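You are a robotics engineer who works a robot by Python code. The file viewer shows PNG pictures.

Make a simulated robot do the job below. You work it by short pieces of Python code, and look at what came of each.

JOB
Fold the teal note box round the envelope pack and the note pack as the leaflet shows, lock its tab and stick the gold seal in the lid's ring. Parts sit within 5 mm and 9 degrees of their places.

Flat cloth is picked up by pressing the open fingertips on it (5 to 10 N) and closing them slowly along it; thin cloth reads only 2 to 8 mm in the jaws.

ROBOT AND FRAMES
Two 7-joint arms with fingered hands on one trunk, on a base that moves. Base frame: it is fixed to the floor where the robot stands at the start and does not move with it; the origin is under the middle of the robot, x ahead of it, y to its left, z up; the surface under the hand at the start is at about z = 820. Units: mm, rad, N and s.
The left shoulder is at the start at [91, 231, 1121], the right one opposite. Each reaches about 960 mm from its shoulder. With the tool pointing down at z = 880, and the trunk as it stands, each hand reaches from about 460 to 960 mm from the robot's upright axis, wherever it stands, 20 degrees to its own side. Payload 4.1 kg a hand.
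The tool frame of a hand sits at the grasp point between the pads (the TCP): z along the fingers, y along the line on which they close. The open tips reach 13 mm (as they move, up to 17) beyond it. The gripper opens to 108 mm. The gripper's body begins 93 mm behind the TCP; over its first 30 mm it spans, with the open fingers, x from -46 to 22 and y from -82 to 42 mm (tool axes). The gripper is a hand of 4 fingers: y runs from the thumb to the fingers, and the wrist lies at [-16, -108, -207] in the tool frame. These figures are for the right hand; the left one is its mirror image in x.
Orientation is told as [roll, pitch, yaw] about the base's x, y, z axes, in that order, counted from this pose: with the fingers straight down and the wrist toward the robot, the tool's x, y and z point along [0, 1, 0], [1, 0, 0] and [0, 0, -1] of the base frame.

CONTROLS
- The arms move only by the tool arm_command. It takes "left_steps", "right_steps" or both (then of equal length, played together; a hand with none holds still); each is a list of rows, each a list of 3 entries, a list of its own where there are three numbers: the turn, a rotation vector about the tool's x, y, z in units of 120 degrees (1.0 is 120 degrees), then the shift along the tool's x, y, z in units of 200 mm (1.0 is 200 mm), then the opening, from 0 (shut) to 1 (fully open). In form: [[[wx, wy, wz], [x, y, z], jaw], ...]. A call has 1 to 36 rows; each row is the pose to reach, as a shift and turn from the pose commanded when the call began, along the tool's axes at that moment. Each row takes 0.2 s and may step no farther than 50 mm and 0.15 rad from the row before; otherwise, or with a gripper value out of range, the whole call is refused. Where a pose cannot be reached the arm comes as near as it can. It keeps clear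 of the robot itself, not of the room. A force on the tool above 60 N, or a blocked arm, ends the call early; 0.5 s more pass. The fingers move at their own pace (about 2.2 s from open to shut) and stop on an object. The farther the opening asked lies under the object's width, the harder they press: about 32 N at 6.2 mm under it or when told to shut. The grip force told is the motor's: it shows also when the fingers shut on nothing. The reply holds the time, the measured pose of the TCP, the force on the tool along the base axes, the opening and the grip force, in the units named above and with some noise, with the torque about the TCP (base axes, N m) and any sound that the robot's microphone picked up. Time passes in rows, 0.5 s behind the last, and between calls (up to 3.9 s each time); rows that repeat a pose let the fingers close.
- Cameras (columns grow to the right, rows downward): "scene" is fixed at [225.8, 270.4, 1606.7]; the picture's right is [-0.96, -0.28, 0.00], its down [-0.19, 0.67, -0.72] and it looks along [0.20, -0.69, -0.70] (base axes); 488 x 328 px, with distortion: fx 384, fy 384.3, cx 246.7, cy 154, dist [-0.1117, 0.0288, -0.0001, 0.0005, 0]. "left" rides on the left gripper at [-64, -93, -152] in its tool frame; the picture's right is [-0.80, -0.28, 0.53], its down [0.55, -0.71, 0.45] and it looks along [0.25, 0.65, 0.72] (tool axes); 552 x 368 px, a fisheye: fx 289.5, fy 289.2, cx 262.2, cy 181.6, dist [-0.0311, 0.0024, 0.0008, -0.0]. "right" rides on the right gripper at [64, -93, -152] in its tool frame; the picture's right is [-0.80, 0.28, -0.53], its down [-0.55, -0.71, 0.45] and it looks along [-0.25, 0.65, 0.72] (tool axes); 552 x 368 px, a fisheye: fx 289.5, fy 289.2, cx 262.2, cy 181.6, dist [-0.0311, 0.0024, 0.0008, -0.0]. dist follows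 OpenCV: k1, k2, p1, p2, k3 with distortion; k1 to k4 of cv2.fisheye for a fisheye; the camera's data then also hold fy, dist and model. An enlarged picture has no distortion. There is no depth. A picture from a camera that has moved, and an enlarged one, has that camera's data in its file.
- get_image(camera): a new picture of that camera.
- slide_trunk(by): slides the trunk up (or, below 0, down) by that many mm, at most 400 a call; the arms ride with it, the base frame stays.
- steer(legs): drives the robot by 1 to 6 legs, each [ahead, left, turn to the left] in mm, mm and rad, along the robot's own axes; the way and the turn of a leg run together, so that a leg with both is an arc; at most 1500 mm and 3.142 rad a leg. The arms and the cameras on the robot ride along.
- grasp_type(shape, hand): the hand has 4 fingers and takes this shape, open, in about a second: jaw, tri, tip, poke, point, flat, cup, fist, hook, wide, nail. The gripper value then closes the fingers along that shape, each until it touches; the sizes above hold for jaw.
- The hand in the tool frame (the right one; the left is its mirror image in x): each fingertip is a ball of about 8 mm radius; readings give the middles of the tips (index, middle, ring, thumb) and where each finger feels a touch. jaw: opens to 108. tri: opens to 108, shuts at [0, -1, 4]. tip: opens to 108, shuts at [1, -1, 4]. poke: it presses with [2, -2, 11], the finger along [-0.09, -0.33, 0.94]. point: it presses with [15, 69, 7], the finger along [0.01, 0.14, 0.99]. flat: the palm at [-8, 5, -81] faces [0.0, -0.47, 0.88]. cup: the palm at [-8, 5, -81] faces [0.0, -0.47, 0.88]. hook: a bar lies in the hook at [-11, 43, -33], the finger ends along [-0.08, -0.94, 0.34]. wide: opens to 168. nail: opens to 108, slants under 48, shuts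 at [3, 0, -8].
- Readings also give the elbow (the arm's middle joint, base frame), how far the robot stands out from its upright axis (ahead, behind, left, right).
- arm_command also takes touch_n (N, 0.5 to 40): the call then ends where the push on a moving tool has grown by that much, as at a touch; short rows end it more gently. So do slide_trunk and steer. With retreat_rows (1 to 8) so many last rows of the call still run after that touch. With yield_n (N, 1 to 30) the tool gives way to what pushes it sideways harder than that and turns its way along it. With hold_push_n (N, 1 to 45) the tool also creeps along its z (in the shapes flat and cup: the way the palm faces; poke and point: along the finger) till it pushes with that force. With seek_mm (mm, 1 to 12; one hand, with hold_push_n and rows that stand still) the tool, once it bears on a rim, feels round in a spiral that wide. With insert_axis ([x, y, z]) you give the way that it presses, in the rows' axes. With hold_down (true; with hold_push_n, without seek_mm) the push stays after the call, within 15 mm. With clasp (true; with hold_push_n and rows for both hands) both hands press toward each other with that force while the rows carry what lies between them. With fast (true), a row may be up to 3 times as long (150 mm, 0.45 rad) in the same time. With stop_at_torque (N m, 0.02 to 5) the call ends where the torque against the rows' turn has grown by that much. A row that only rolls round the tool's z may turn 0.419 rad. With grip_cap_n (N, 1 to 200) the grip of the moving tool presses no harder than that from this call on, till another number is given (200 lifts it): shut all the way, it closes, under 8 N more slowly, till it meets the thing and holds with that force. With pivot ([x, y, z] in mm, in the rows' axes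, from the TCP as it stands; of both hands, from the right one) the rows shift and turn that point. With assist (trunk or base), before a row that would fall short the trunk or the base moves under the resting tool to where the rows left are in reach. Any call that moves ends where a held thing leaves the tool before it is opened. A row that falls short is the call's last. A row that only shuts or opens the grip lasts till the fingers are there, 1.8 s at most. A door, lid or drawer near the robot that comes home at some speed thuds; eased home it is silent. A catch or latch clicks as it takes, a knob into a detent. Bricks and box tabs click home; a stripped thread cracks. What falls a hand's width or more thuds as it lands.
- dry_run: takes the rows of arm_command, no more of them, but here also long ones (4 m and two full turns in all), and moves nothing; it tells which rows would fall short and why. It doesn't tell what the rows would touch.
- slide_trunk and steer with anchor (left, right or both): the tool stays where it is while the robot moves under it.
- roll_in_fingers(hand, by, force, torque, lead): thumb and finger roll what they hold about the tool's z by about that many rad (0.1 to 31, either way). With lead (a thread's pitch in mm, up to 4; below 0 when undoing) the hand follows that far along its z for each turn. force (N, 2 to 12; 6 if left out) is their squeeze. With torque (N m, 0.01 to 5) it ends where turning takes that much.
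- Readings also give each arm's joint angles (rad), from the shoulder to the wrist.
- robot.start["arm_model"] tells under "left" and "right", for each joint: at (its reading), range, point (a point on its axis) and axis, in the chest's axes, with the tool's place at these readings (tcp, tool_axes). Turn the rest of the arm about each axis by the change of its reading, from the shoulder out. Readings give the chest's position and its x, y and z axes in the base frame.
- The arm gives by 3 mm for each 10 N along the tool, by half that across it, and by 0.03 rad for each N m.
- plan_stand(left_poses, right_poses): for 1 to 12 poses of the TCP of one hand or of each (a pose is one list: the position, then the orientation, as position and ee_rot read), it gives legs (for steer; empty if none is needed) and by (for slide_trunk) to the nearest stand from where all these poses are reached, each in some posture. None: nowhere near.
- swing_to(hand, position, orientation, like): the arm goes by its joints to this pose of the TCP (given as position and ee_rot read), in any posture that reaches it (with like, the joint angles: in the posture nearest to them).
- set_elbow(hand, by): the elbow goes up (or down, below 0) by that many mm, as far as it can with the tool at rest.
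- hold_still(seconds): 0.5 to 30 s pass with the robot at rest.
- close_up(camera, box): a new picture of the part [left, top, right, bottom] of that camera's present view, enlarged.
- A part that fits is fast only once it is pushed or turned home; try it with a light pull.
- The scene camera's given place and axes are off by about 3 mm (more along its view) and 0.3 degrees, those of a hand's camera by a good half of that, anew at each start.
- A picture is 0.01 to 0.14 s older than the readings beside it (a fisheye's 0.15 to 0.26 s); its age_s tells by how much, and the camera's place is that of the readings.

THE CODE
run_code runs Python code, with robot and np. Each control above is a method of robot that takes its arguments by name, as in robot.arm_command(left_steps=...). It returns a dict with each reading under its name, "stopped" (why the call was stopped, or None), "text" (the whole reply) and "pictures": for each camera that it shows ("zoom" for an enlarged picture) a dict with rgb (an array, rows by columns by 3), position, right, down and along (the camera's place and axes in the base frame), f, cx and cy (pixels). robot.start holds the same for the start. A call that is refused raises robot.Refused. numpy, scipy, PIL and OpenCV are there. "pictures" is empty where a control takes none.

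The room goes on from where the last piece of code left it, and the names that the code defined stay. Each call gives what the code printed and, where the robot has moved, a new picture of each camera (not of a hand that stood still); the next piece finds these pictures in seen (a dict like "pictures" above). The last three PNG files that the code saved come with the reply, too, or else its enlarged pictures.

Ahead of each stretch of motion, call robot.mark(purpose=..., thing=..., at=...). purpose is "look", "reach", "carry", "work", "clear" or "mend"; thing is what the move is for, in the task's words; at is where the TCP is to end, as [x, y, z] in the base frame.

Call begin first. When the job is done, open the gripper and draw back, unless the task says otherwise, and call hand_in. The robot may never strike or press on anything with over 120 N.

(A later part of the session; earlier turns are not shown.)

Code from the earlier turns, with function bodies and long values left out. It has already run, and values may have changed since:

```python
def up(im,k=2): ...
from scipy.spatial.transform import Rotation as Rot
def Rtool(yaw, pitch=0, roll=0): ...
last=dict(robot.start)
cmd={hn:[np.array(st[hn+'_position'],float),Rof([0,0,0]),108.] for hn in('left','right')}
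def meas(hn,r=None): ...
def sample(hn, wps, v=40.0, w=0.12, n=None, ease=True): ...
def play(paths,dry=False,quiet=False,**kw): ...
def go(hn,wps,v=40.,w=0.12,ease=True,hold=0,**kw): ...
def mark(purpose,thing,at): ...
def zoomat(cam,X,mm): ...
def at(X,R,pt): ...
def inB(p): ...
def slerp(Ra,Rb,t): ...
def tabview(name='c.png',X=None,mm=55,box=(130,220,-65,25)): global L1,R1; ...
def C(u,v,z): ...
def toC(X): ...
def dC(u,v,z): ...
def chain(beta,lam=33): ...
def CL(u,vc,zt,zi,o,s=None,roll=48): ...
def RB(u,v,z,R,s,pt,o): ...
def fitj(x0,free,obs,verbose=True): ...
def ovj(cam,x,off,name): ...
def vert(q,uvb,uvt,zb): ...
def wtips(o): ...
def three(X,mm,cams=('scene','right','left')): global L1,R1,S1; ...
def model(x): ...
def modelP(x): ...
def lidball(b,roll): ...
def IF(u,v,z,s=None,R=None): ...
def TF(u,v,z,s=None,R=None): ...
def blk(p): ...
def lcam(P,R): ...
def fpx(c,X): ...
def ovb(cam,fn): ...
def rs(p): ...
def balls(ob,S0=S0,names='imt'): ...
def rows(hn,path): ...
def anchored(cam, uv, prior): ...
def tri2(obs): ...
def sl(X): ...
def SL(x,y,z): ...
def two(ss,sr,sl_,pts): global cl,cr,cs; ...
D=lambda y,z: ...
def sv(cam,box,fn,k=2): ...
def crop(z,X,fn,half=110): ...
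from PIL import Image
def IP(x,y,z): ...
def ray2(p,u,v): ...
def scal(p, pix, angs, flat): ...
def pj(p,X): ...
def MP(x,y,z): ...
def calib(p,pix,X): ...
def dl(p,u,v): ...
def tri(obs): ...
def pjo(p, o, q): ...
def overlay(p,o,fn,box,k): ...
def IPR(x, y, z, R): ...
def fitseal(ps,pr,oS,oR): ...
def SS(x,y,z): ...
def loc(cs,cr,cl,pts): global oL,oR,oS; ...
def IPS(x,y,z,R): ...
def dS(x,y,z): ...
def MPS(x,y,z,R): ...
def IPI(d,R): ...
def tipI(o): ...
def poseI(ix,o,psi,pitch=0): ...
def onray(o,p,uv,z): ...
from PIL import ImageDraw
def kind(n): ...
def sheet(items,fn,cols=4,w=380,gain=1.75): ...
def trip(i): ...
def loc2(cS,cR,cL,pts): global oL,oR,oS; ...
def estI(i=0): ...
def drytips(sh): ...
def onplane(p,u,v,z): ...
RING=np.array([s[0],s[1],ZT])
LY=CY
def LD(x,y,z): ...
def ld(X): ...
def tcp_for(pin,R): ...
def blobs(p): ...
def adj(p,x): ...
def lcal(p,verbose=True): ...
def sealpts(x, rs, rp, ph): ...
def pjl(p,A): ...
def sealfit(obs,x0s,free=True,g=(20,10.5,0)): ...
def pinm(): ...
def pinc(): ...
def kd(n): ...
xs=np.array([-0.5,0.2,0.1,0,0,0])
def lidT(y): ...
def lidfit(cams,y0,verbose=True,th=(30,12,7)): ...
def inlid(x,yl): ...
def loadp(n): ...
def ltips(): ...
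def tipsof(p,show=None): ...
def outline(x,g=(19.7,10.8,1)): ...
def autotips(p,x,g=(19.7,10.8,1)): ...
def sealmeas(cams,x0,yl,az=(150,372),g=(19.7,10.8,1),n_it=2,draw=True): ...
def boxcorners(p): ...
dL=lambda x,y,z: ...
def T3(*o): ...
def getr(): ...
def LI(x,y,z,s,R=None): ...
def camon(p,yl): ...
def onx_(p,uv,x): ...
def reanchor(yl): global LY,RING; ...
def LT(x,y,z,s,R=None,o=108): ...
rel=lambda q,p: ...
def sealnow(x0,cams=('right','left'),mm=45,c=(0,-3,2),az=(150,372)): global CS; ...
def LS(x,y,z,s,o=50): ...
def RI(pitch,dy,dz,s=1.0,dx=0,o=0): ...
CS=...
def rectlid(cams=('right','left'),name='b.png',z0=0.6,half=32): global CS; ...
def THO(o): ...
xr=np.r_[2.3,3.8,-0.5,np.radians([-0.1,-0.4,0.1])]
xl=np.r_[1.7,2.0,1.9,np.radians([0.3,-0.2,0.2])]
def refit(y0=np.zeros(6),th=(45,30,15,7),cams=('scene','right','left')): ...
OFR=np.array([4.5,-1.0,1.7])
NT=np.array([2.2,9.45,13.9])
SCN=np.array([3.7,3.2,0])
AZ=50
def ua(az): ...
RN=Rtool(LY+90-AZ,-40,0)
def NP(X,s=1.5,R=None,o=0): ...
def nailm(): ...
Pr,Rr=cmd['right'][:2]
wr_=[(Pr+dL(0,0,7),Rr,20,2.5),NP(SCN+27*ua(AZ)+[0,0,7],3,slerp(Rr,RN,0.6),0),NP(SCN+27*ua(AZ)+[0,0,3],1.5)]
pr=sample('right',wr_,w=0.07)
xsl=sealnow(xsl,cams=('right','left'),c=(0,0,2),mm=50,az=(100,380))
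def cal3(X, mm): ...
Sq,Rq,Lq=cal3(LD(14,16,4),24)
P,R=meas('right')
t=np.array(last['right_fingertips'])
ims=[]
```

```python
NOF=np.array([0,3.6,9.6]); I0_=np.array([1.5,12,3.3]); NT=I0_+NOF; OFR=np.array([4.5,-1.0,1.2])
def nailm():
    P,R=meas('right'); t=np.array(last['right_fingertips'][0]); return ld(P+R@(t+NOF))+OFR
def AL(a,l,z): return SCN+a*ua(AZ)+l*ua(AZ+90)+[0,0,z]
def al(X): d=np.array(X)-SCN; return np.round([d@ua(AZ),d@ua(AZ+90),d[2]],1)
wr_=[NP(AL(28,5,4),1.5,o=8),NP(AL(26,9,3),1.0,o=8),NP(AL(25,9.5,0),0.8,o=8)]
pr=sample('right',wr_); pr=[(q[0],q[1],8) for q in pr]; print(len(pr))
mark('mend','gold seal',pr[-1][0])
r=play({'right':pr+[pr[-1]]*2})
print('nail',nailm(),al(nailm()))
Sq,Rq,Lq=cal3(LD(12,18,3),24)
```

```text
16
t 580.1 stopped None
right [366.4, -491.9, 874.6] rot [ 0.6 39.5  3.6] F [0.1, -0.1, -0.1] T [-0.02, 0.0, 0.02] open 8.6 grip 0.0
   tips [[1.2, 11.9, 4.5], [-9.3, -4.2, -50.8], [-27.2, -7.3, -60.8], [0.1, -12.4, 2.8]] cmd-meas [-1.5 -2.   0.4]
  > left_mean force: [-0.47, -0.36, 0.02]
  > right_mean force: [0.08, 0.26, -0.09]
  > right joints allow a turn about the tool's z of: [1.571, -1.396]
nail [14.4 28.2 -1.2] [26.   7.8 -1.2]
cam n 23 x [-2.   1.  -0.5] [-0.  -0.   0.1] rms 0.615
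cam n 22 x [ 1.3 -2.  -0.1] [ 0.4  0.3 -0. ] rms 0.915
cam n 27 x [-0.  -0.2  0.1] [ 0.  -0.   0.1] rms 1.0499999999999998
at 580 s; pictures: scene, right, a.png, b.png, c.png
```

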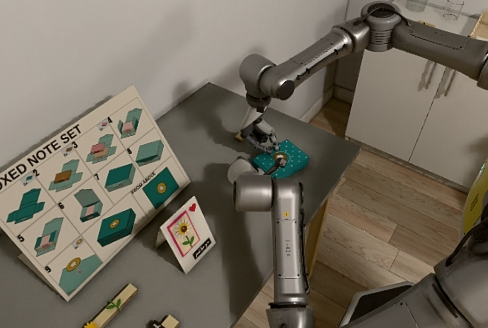

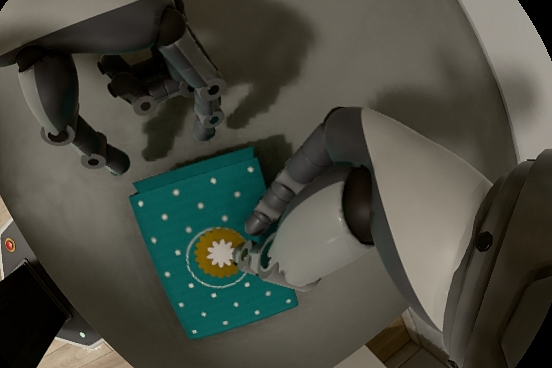

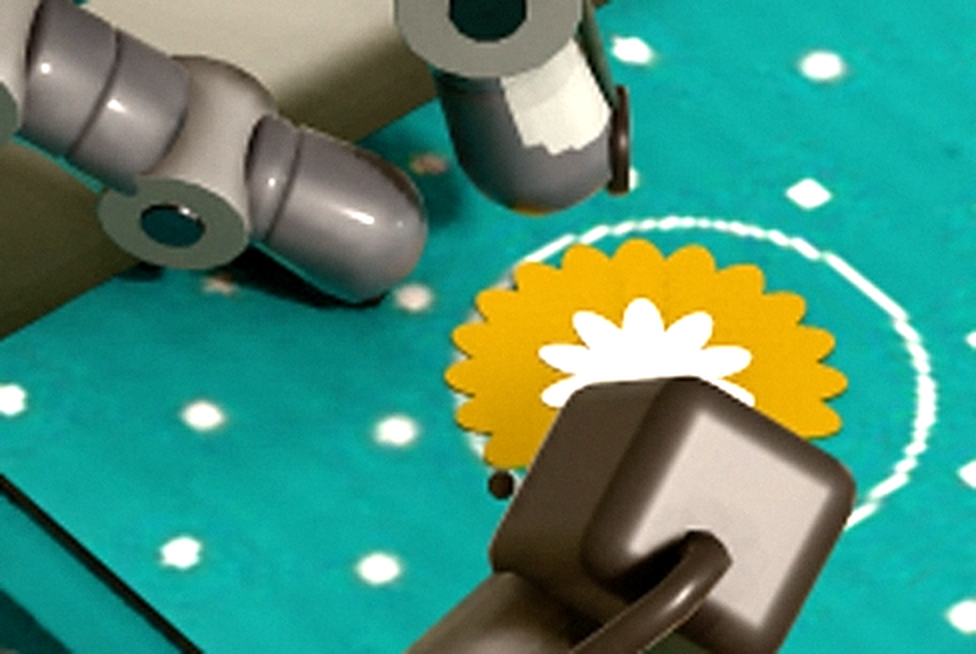

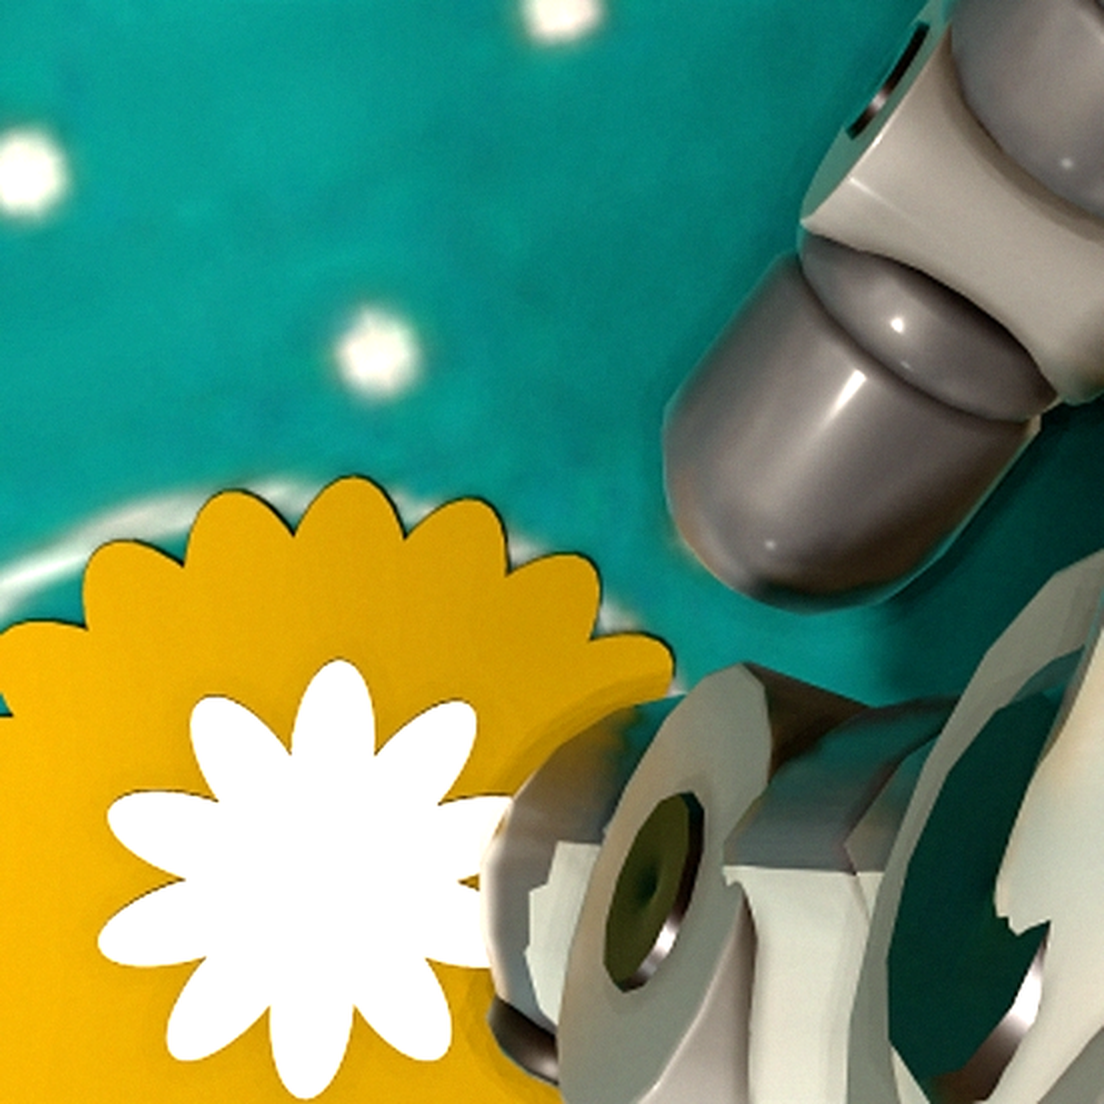

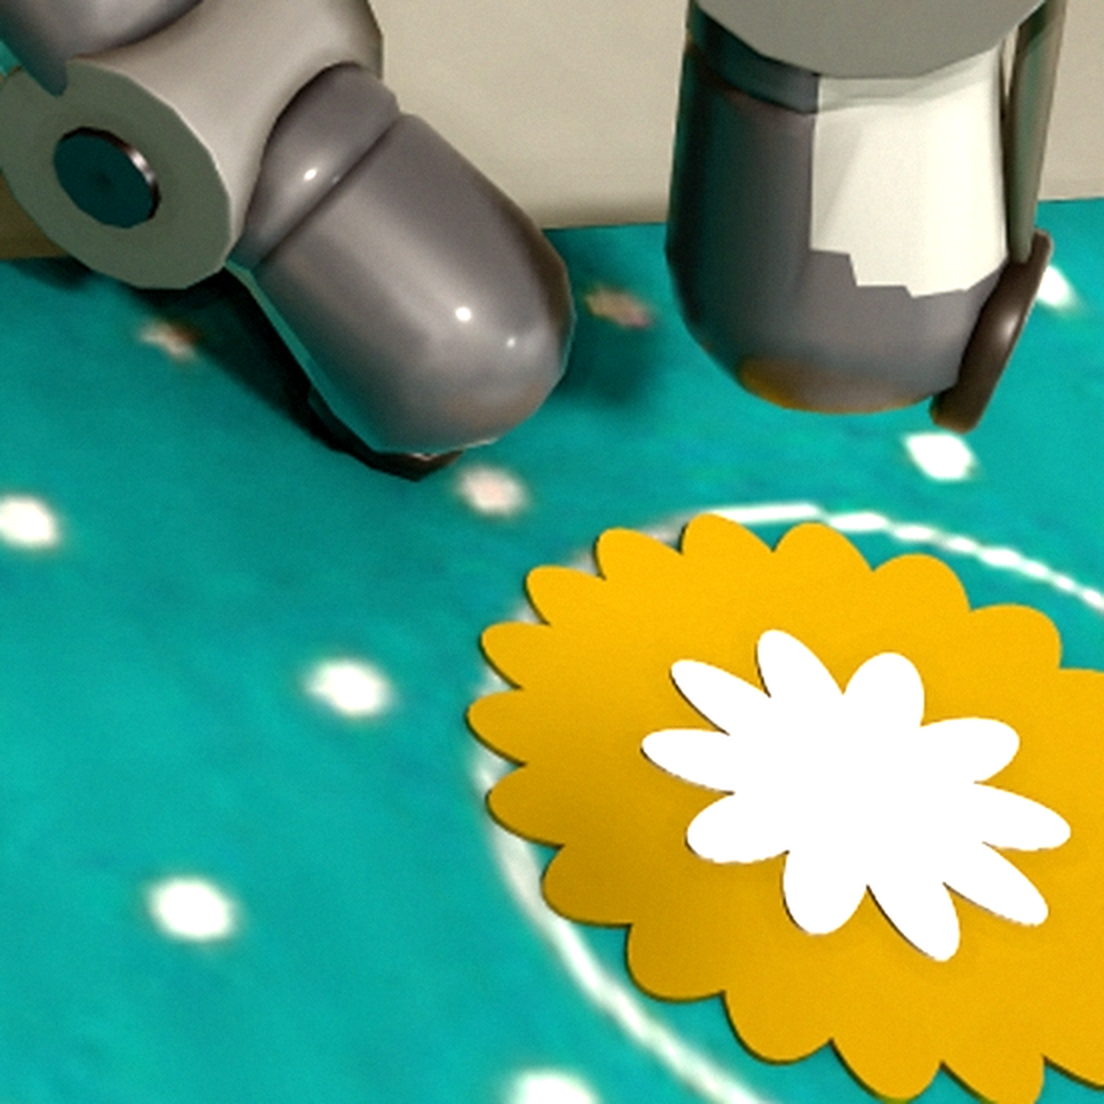

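```python
bc,e=T3((Rq,(812,462)),(Lq,(447,328)),(Sq,(358,234))); print('ball',bc,e,al(bc))
df,e=T3((Rq,(885,82)),(Lq,(103,178)),(Sq,(173,226))); print('DIP face',df,e,al(df))
P,R=meas('right'); t=np.array(last['right_fingertips']); print('FK index',ld(P+R@t[0]),al(ld(P+R@t[0])+OFR))
def onz_(p,uv,z):
    o,d=ray2(p,*uv); o2=ld(o); d2=ld(o+d)-o2; return o2+d2*(z-o2[2])/d2[2]
for z in (0,1,2): print(z,al(onz_(Lq,(418,478),z)),al(onz_(Lq,(460,455),z)),al(onz_(Sq,(385,296),z)))
```

```text
ball [17.6 31.   7.9] 0.5 [30.2  7.2  7.9]
DIP face [35.6 38.7 13.5] 0.3 [47.7 -1.6 13.5]
FK index [12.  31.8  7.3] [29.4  7.9  8.5]
0 [27.9  5.1  0. ] [27.1  8.5  0. ] [27.1  6.5  0. ]
1 [27.7  4.   1. ] [26.8  7.4  1. ] [27.   5.5  1. ]
2 [27.4  2.9  2. ] [26.6  6.2  2. ] [26.9  4.4  2. ]
at 580 s; pictures: none, as the robot has not moved
```

```python
Pr,Rr=cmd['right'][:2]
dA=lambda a,l,z: LD(*(a*ua(AZ)+l*ua(AZ+90)+[0,0,z]))-RING
mark('mend','gold seal',Pr+dA(-5,2,-1.5))
r=go('right',[(Pr+dA(-2,1.2,-1.3),Rr,8,0.8),(Pr+dA(-5,2,-1.5),Rr,8,1.0)],hold=2)
print('nail',al(nailm()))
Sq,Rq,Lq=cal3(LD(10,17,3),24)
```

```text
t 582.2 stopped None
right [363.0, -493.4, 875.2] rot [ 0.6 39.4  3.7] F [0.9, 0.1, 2.2] T [0.02, -0.02, 0.02] open 7.0 grip 0.1
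   tips [[1.2, 10.1, 4.3], [-9.3, -4.2, -50.8], [-27.2, -7.3, -60.8], [0.1, -12.4, 2.8]] cmd-meas [-3.  -2.8 -1.7]
  > left_mean force: [-0.25, 0.18, 0.0]
  > right_mean force: [1.01, 0.3, 1.84]
  > right_touch: [[3.4, 12.6, 12.6], -, -, -]
  > right joints allow a turn about the tool's z of: [1.571, -1.396]
nail [21.3  9.   0.7]
cam n 20 x [-2.2  1.2  0.3] [-0.  -0.   0.1] rms 0.615
cam n 22 x [-0.4 -1.8  1.3] [0.5 0.3 0.1] rms 0.9299999999999999
cam n 23 x [ 0.  -0.1  0.2] [ 0.1 -0.   0.1] rms 0.705
at 582 s; pictures: scene, right, a.png, b.png, c.png
```

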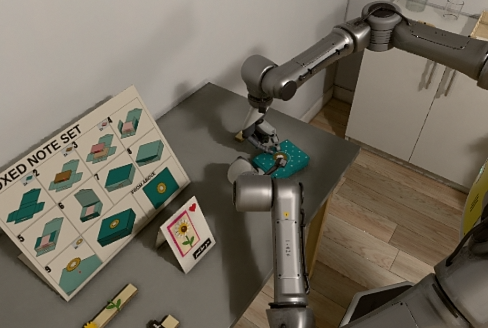

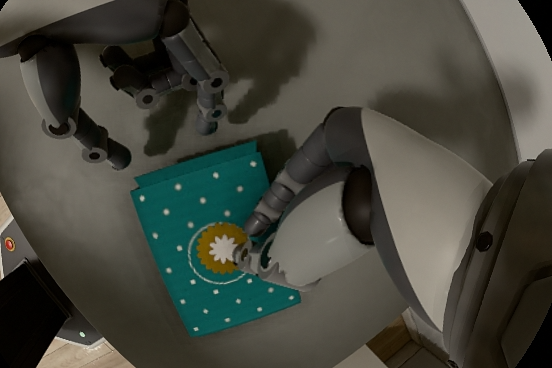

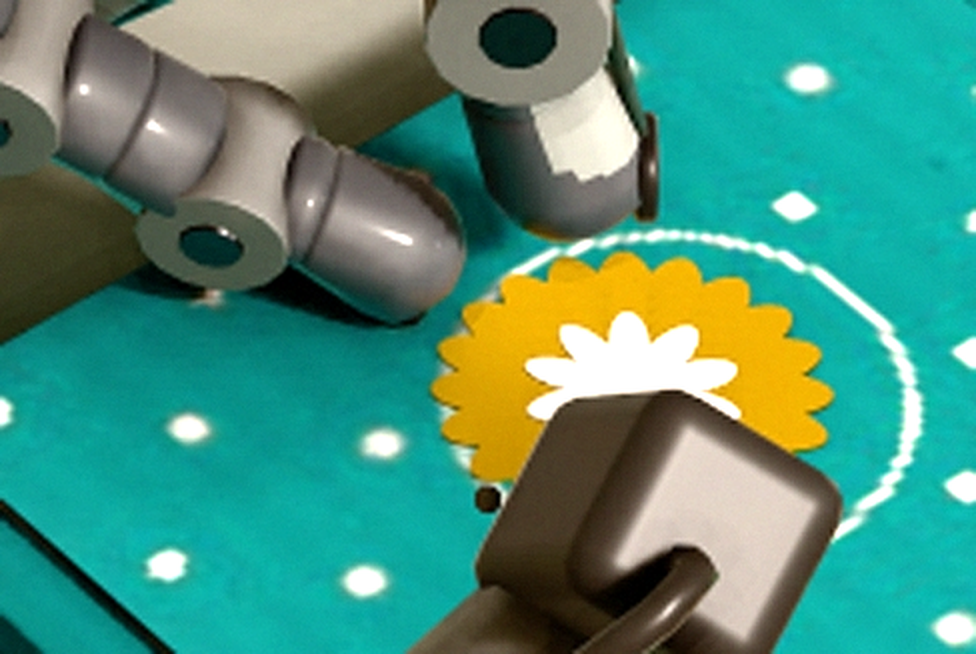

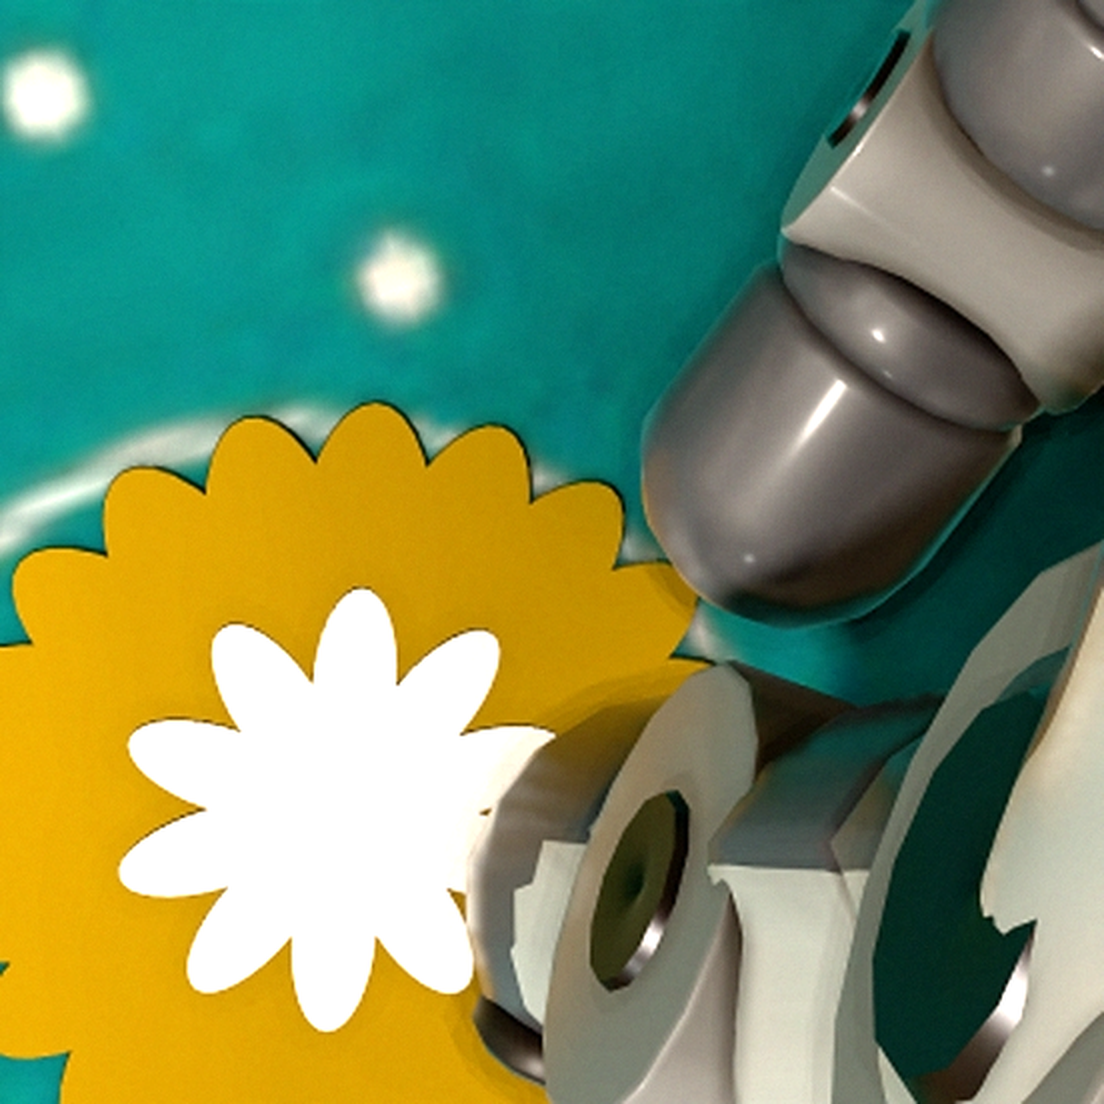

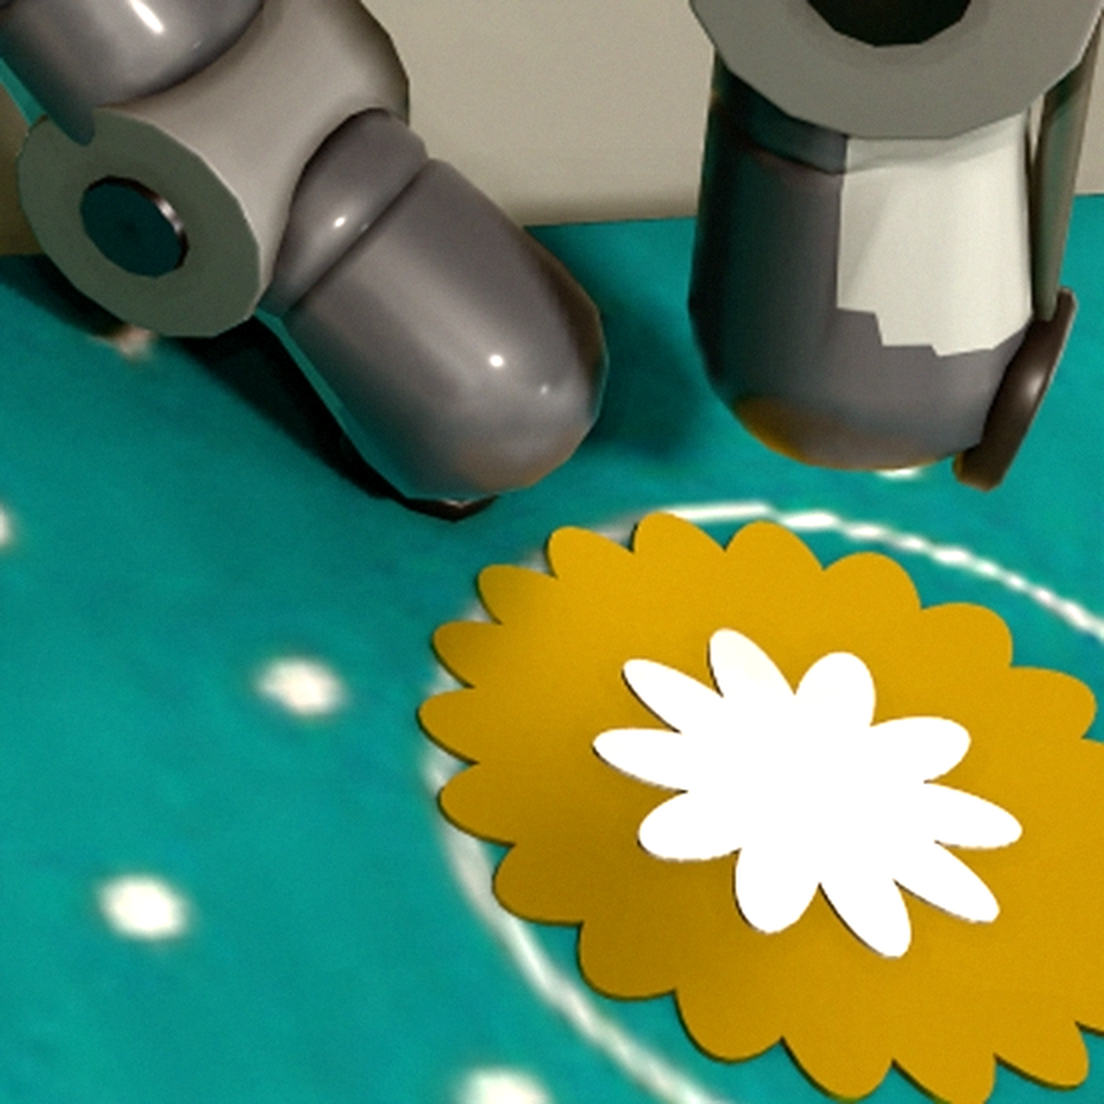

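```python
Pr,Rr=cmd['right'][:2]
mark('mend','gold seal',Pr+dA(-5.5,0.5,0.5))
r=go('right',[(Pr+dA(-5.5,0.5,0.5),Rr,8,0.9)],hold=2)
print('nail',al(nailm()))
xsl=sealnow(xsl,cams=('right','left'),c=(0,0,2),mm=50,az=(130,380))
Sq,Rq,Lq=cal3(LD(8,15,3),24)
```

```text
t 584.1 stopped None
right [356.4, -495.0, 874.1] rot [ 0.6 39.3  3.6] F [1.1, 1.1, 4.6] T [0.02, -0.02, 0.02] open 7.8 grip 0.0
   tips [[0.8, 10.9, 4.1], [-9.3, -4.2, -50.8], [-27.2, -7.3, -60.8], [0.1, -12.4, 2.8]] cmd-meas [-1.8 -2.1 -0.1]
  > left_mean force: [-0.41, 0.34, 0.0]
  > right_mean force: [1.16, 0.69, 3.58]
  > right_touch: [[3.9, 13.6, 12.2], -, -, -]
  > right joints allow a turn about the tool's z of: [1.745, -1.571]
nail [15.4 10.6 -0.8]
cam n 17 x [ 2.3 -2.4  1.5] [ 0.5  0.2 -0.1] rms 0.9750000000000001
cam n 21 x [ 2.1 -0.   0. ] [ 0.  -0.1  0.1] rms 0.9299999999999999
n [(11, 6), (13, 6)] rms 1.68 centre [3.7 3.2 0.7] in lid: centre,tilt,az,spin (array([3.7, 3.2, 0.7]), np.float64(0.7), 90, np.float64(-15.9))
pinch [-1.5 20.1 15.7] hub to pinch [-5.2 16.9 15. ] 23.2
cam n 21 x [-0.1  1.2 -0.9] [-0.1 -0.1  0.2] rms 1.095
cam n 20 x [ 2.6 -2.1  1.2] [ 0.4  0.3 -0.1] rms 0.8999999999999999
cam n 24 x [ 2.5 -0.1 -0.1] [-0.   0.   0.1] rms 0.8699999999999999
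at 584 s; pictures: scene, right, a.png, b.png, c.png
```

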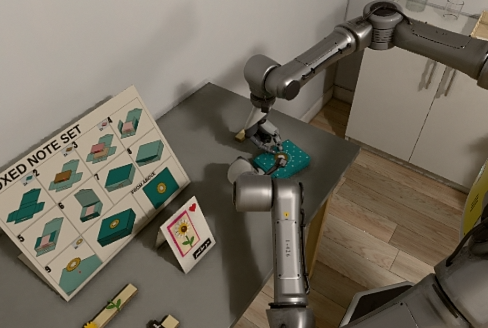

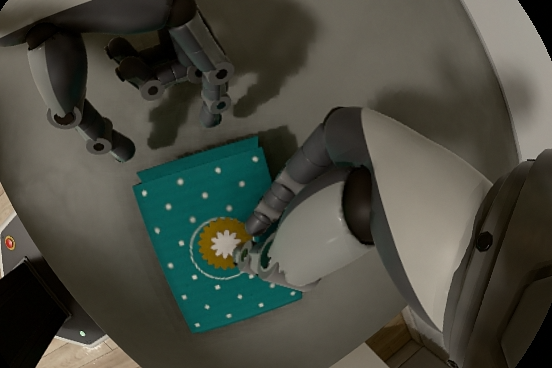

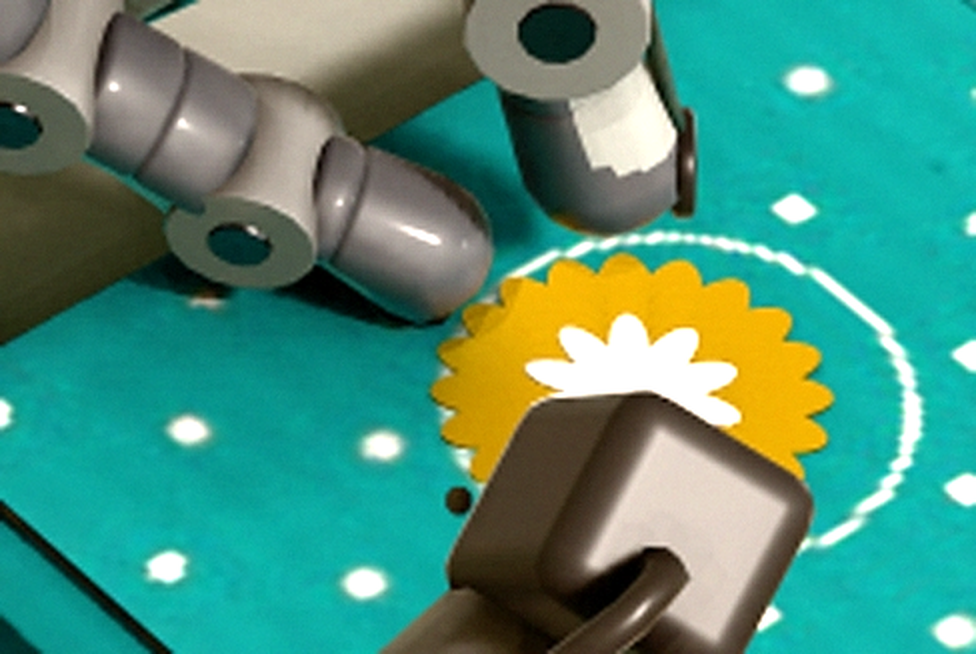

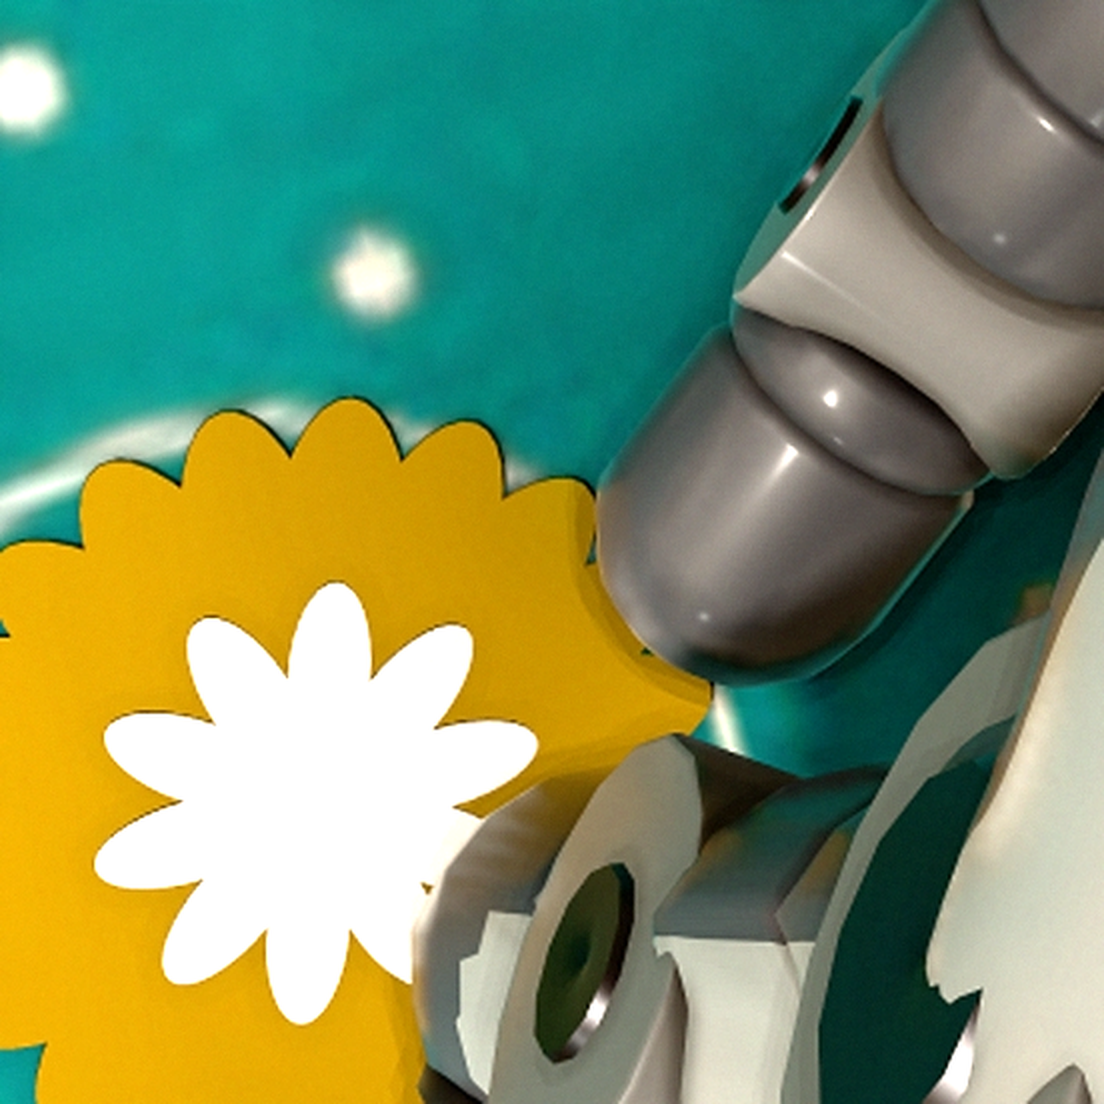

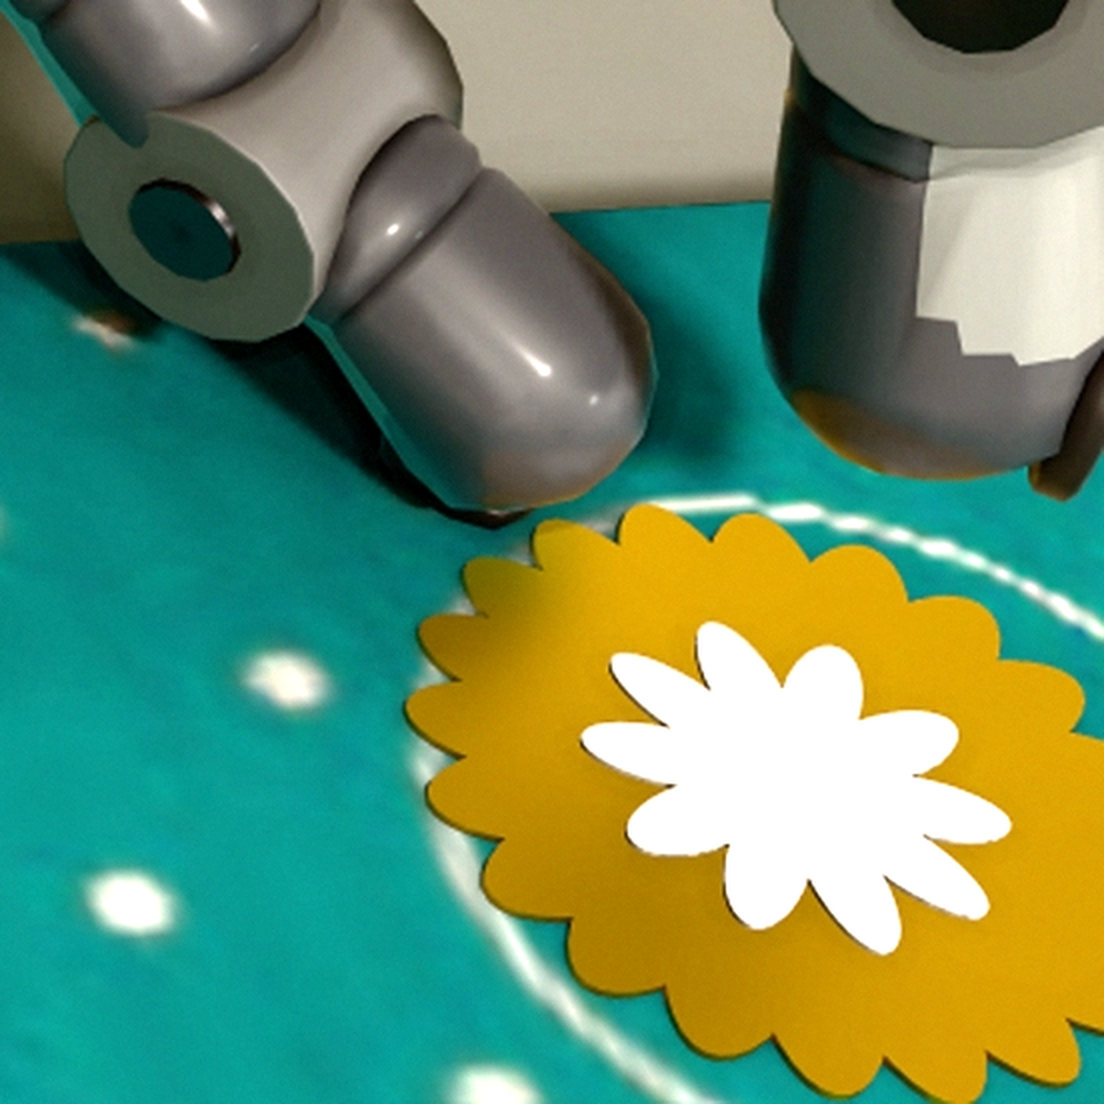

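```python
refit(th=(30,15,7)); 
Pr,Rr=cmd['right'][:2]
pr=sample('right',[(Pr+dA(0,0,1.2),Rr,8,0.4),(Pr+dA(-4,0,1.2),Rr,8,0.6)]); print(len(pr))
down=[float(x) for x in Rr.T@np.array([0,0,-1.])]
off=cmd['right'][0]-meas('right')[0]
mark('mend','gold seal',pr[-1][0])
r=play({'right':pr+[pr[-1]]*2},hold_push_n=1,insert_axis=down)
print('nail',al(nailm()))
xsl=sealnow(xsl,cams=('right','left'),c=(0,0,2),mm=50,az=(130,380))
Sq,Rq,Lq=cal3(LD(8,15,3),24)
```

```text
lid [-2.  -1.9  0.3  0.  -0.1 -0. ] offs [ 0.   0.1 -0.  -1.2 -1.4  1.1 -0.2 -0.5  0.1] n [21, 21, 24] rms 0.85
RING [ 337.2 -481.9  856.3] LY -35.89482398559873
11
t 586.9 stopped None
right [352.0, -495.1, 874.1] rot [ 0.6 39.4  3.6] F [-0.2, -0.3, -0.5] T [-0.01, -0.04, 0.0] open 10.8 grip 0.1
   tips [[1.3, 11.4, 3.5], [-9.3, -4.2, -50.8], [-27.2, -7.3, -60.8], [0.1, -12.4, 2.8]] cmd-meas [0. 0. 0.]
  > left_mean force: [-0.03, 0.17, -0.05]
  > right_mean force: [1.12, 0.09, 0.35]
  > right_touch: [[4.2, 14.1, 13.5], -, -, -]
  > right joints allow a turn about the tool's z of: [1.745, -1.571]
nail [14.4  9.5 -0.6]
cam n 17 x [ 3.8 -2.4  1.9] [0.4 0.2 0.2] rms 0.96
cam n 21 x [3.4 0.2 0. ] [-0.  -0.1  0.1] rms 0.9750000000000001
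n [(11, 6), (13, 6)] rms 1.62 centre [3.7 3.2 0.7] in lid: centre,tilt,az,spin (array([3.7, 3.2, 0.7]), np.float64(0.8), 89, np.float64(-15.9))
pinch [-2.1 18.5 15.7] hub to pinch [-5.9 15.3 15. ] 22.2
cam n 21 x [-1.3  1.1 -0.7] [-0.1 -0.1  0.3] rms 0.72
cam n 21 x [ 4.2 -1.9  1.4] [0.3 0.3 0.2] rms 0.915
cam n 24 x [ 3.8  0.  -0.1] [-0.  -0.   0.1] rms 0.885
at 587 s; pictures: scene, right, a.png, b.png, c.png
```

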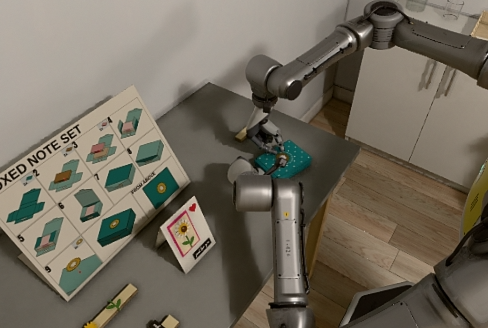

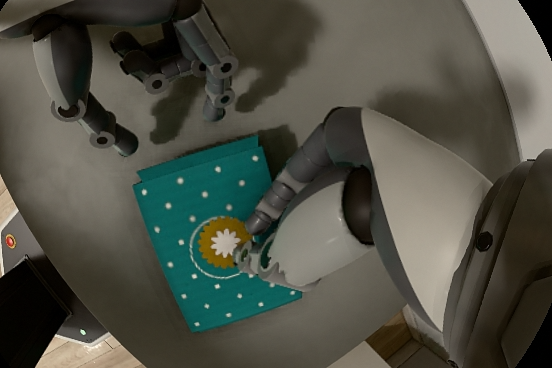

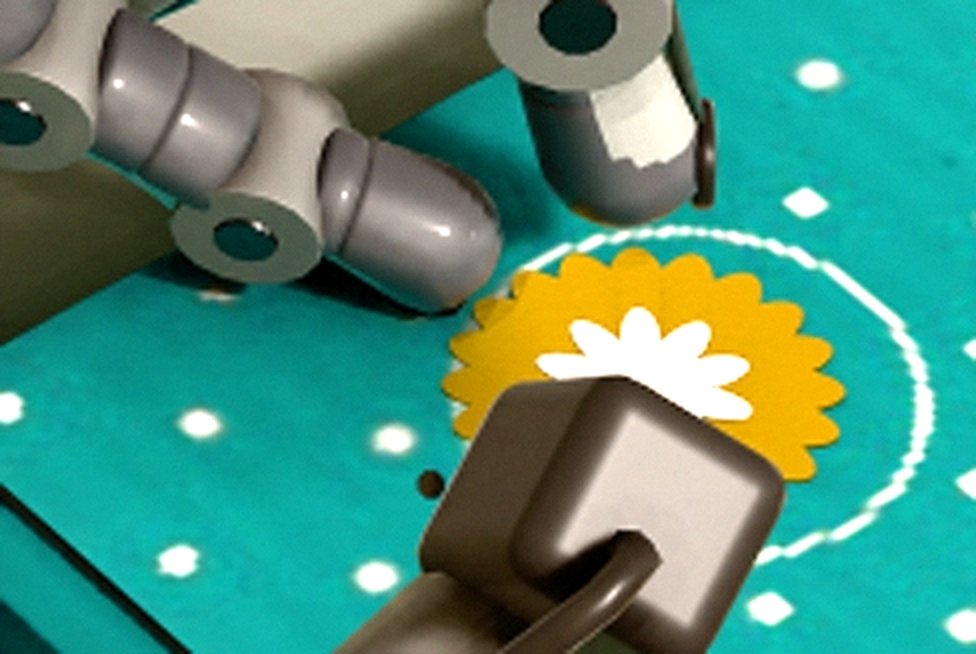

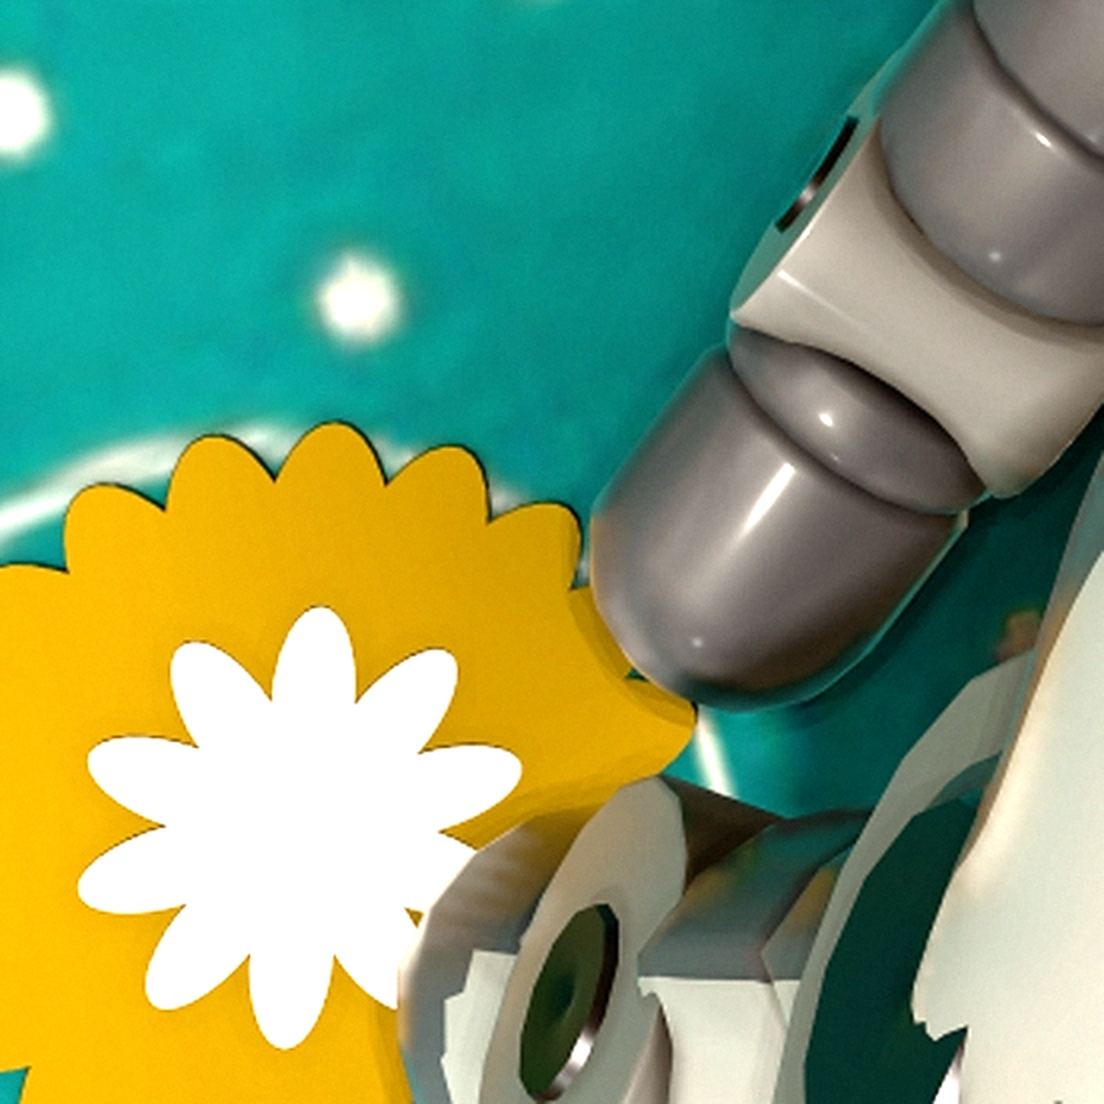

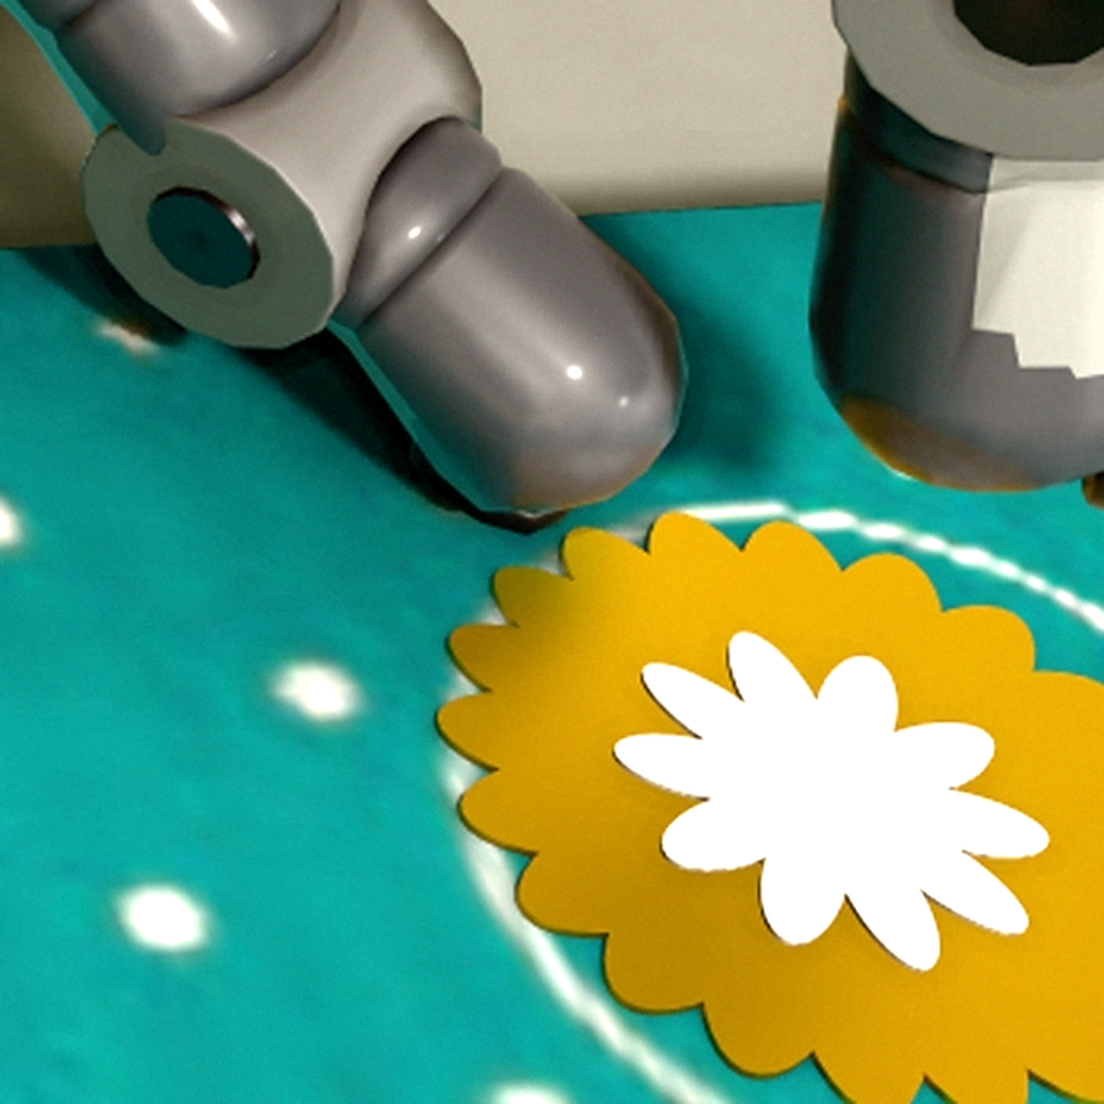

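```python
refit(th=(30,15,7))
Pr,Rr=cmd['right'][:2]; nl=Pr+Rr@NT; R2_=Rtool(np.degrees(np.arctan2(Rr[1,1],Rr[0,1])),-46,0)
wr_=[(at(nl+dA(-1.2,0,0.2),slerp(Rr,R2_,0.6),NT),slerp(Rr,R2_,0.6),8,0.5),(at(nl+dA(-4,0,3.2),R2_,NT),R2_,8,0.6)]
mark('mend','gold seal',wr_[-1][0])
r=go('right',wr_,w=0.02,hold=2)
print('nail',al(nailm()))
Sq,Rq,Lq=cal3(LD(5,12,3),24)
```

```text
lid [-2.8 -2.9 -0.1  0.2 -0.   0. ] offs [ 0.   0.1 -0.  -0.7 -1.5  1.3  0.2 -0.3 -0.1] n [21, 21, 25] rms 0.89
RING [ 333.3 -482.3  856.3] LY -36.081957725294494
t 589.6 stopped None
right [349.5, -494.8, 879.1] rot [-0.5 46.2  3.3] F [-0.8, 0.4, -0.2] T [-0.01, 0.0, -0.01] open 9.6 grip 0.0
   tips [[1.3, 10.7, 4.1], [-9.3, -4.2, -50.8], [-27.2, -7.3, -60.8], [0.1, -12.4, 2.8]] cmd-meas [ 0.8 -0.3 -1.5]
  > left_mean force: [-0.32, -0.38, -0.1]
  > right_mean force: [-0.11, 0.17, 0.19]
  > right joints allow a turn about the tool's z of: [1.571, -1.396]
nail [12.7  9.1  4.2]
cam n 24 x [0.9 1.3 0.3] [-0.  -0.2 -0. ] rms 0.78
cam n 21 x [ 5.1 -3.1  0.6] [ 0.3  0.2 -0.2] rms 0.9450000000000001
cam n 26 x [ 4.4 -0.8 -0.1] [ 0.   0.  -0.2] rms 0.72
at 590 s; pictures: scene, right, a.png, b.png, c.png
```

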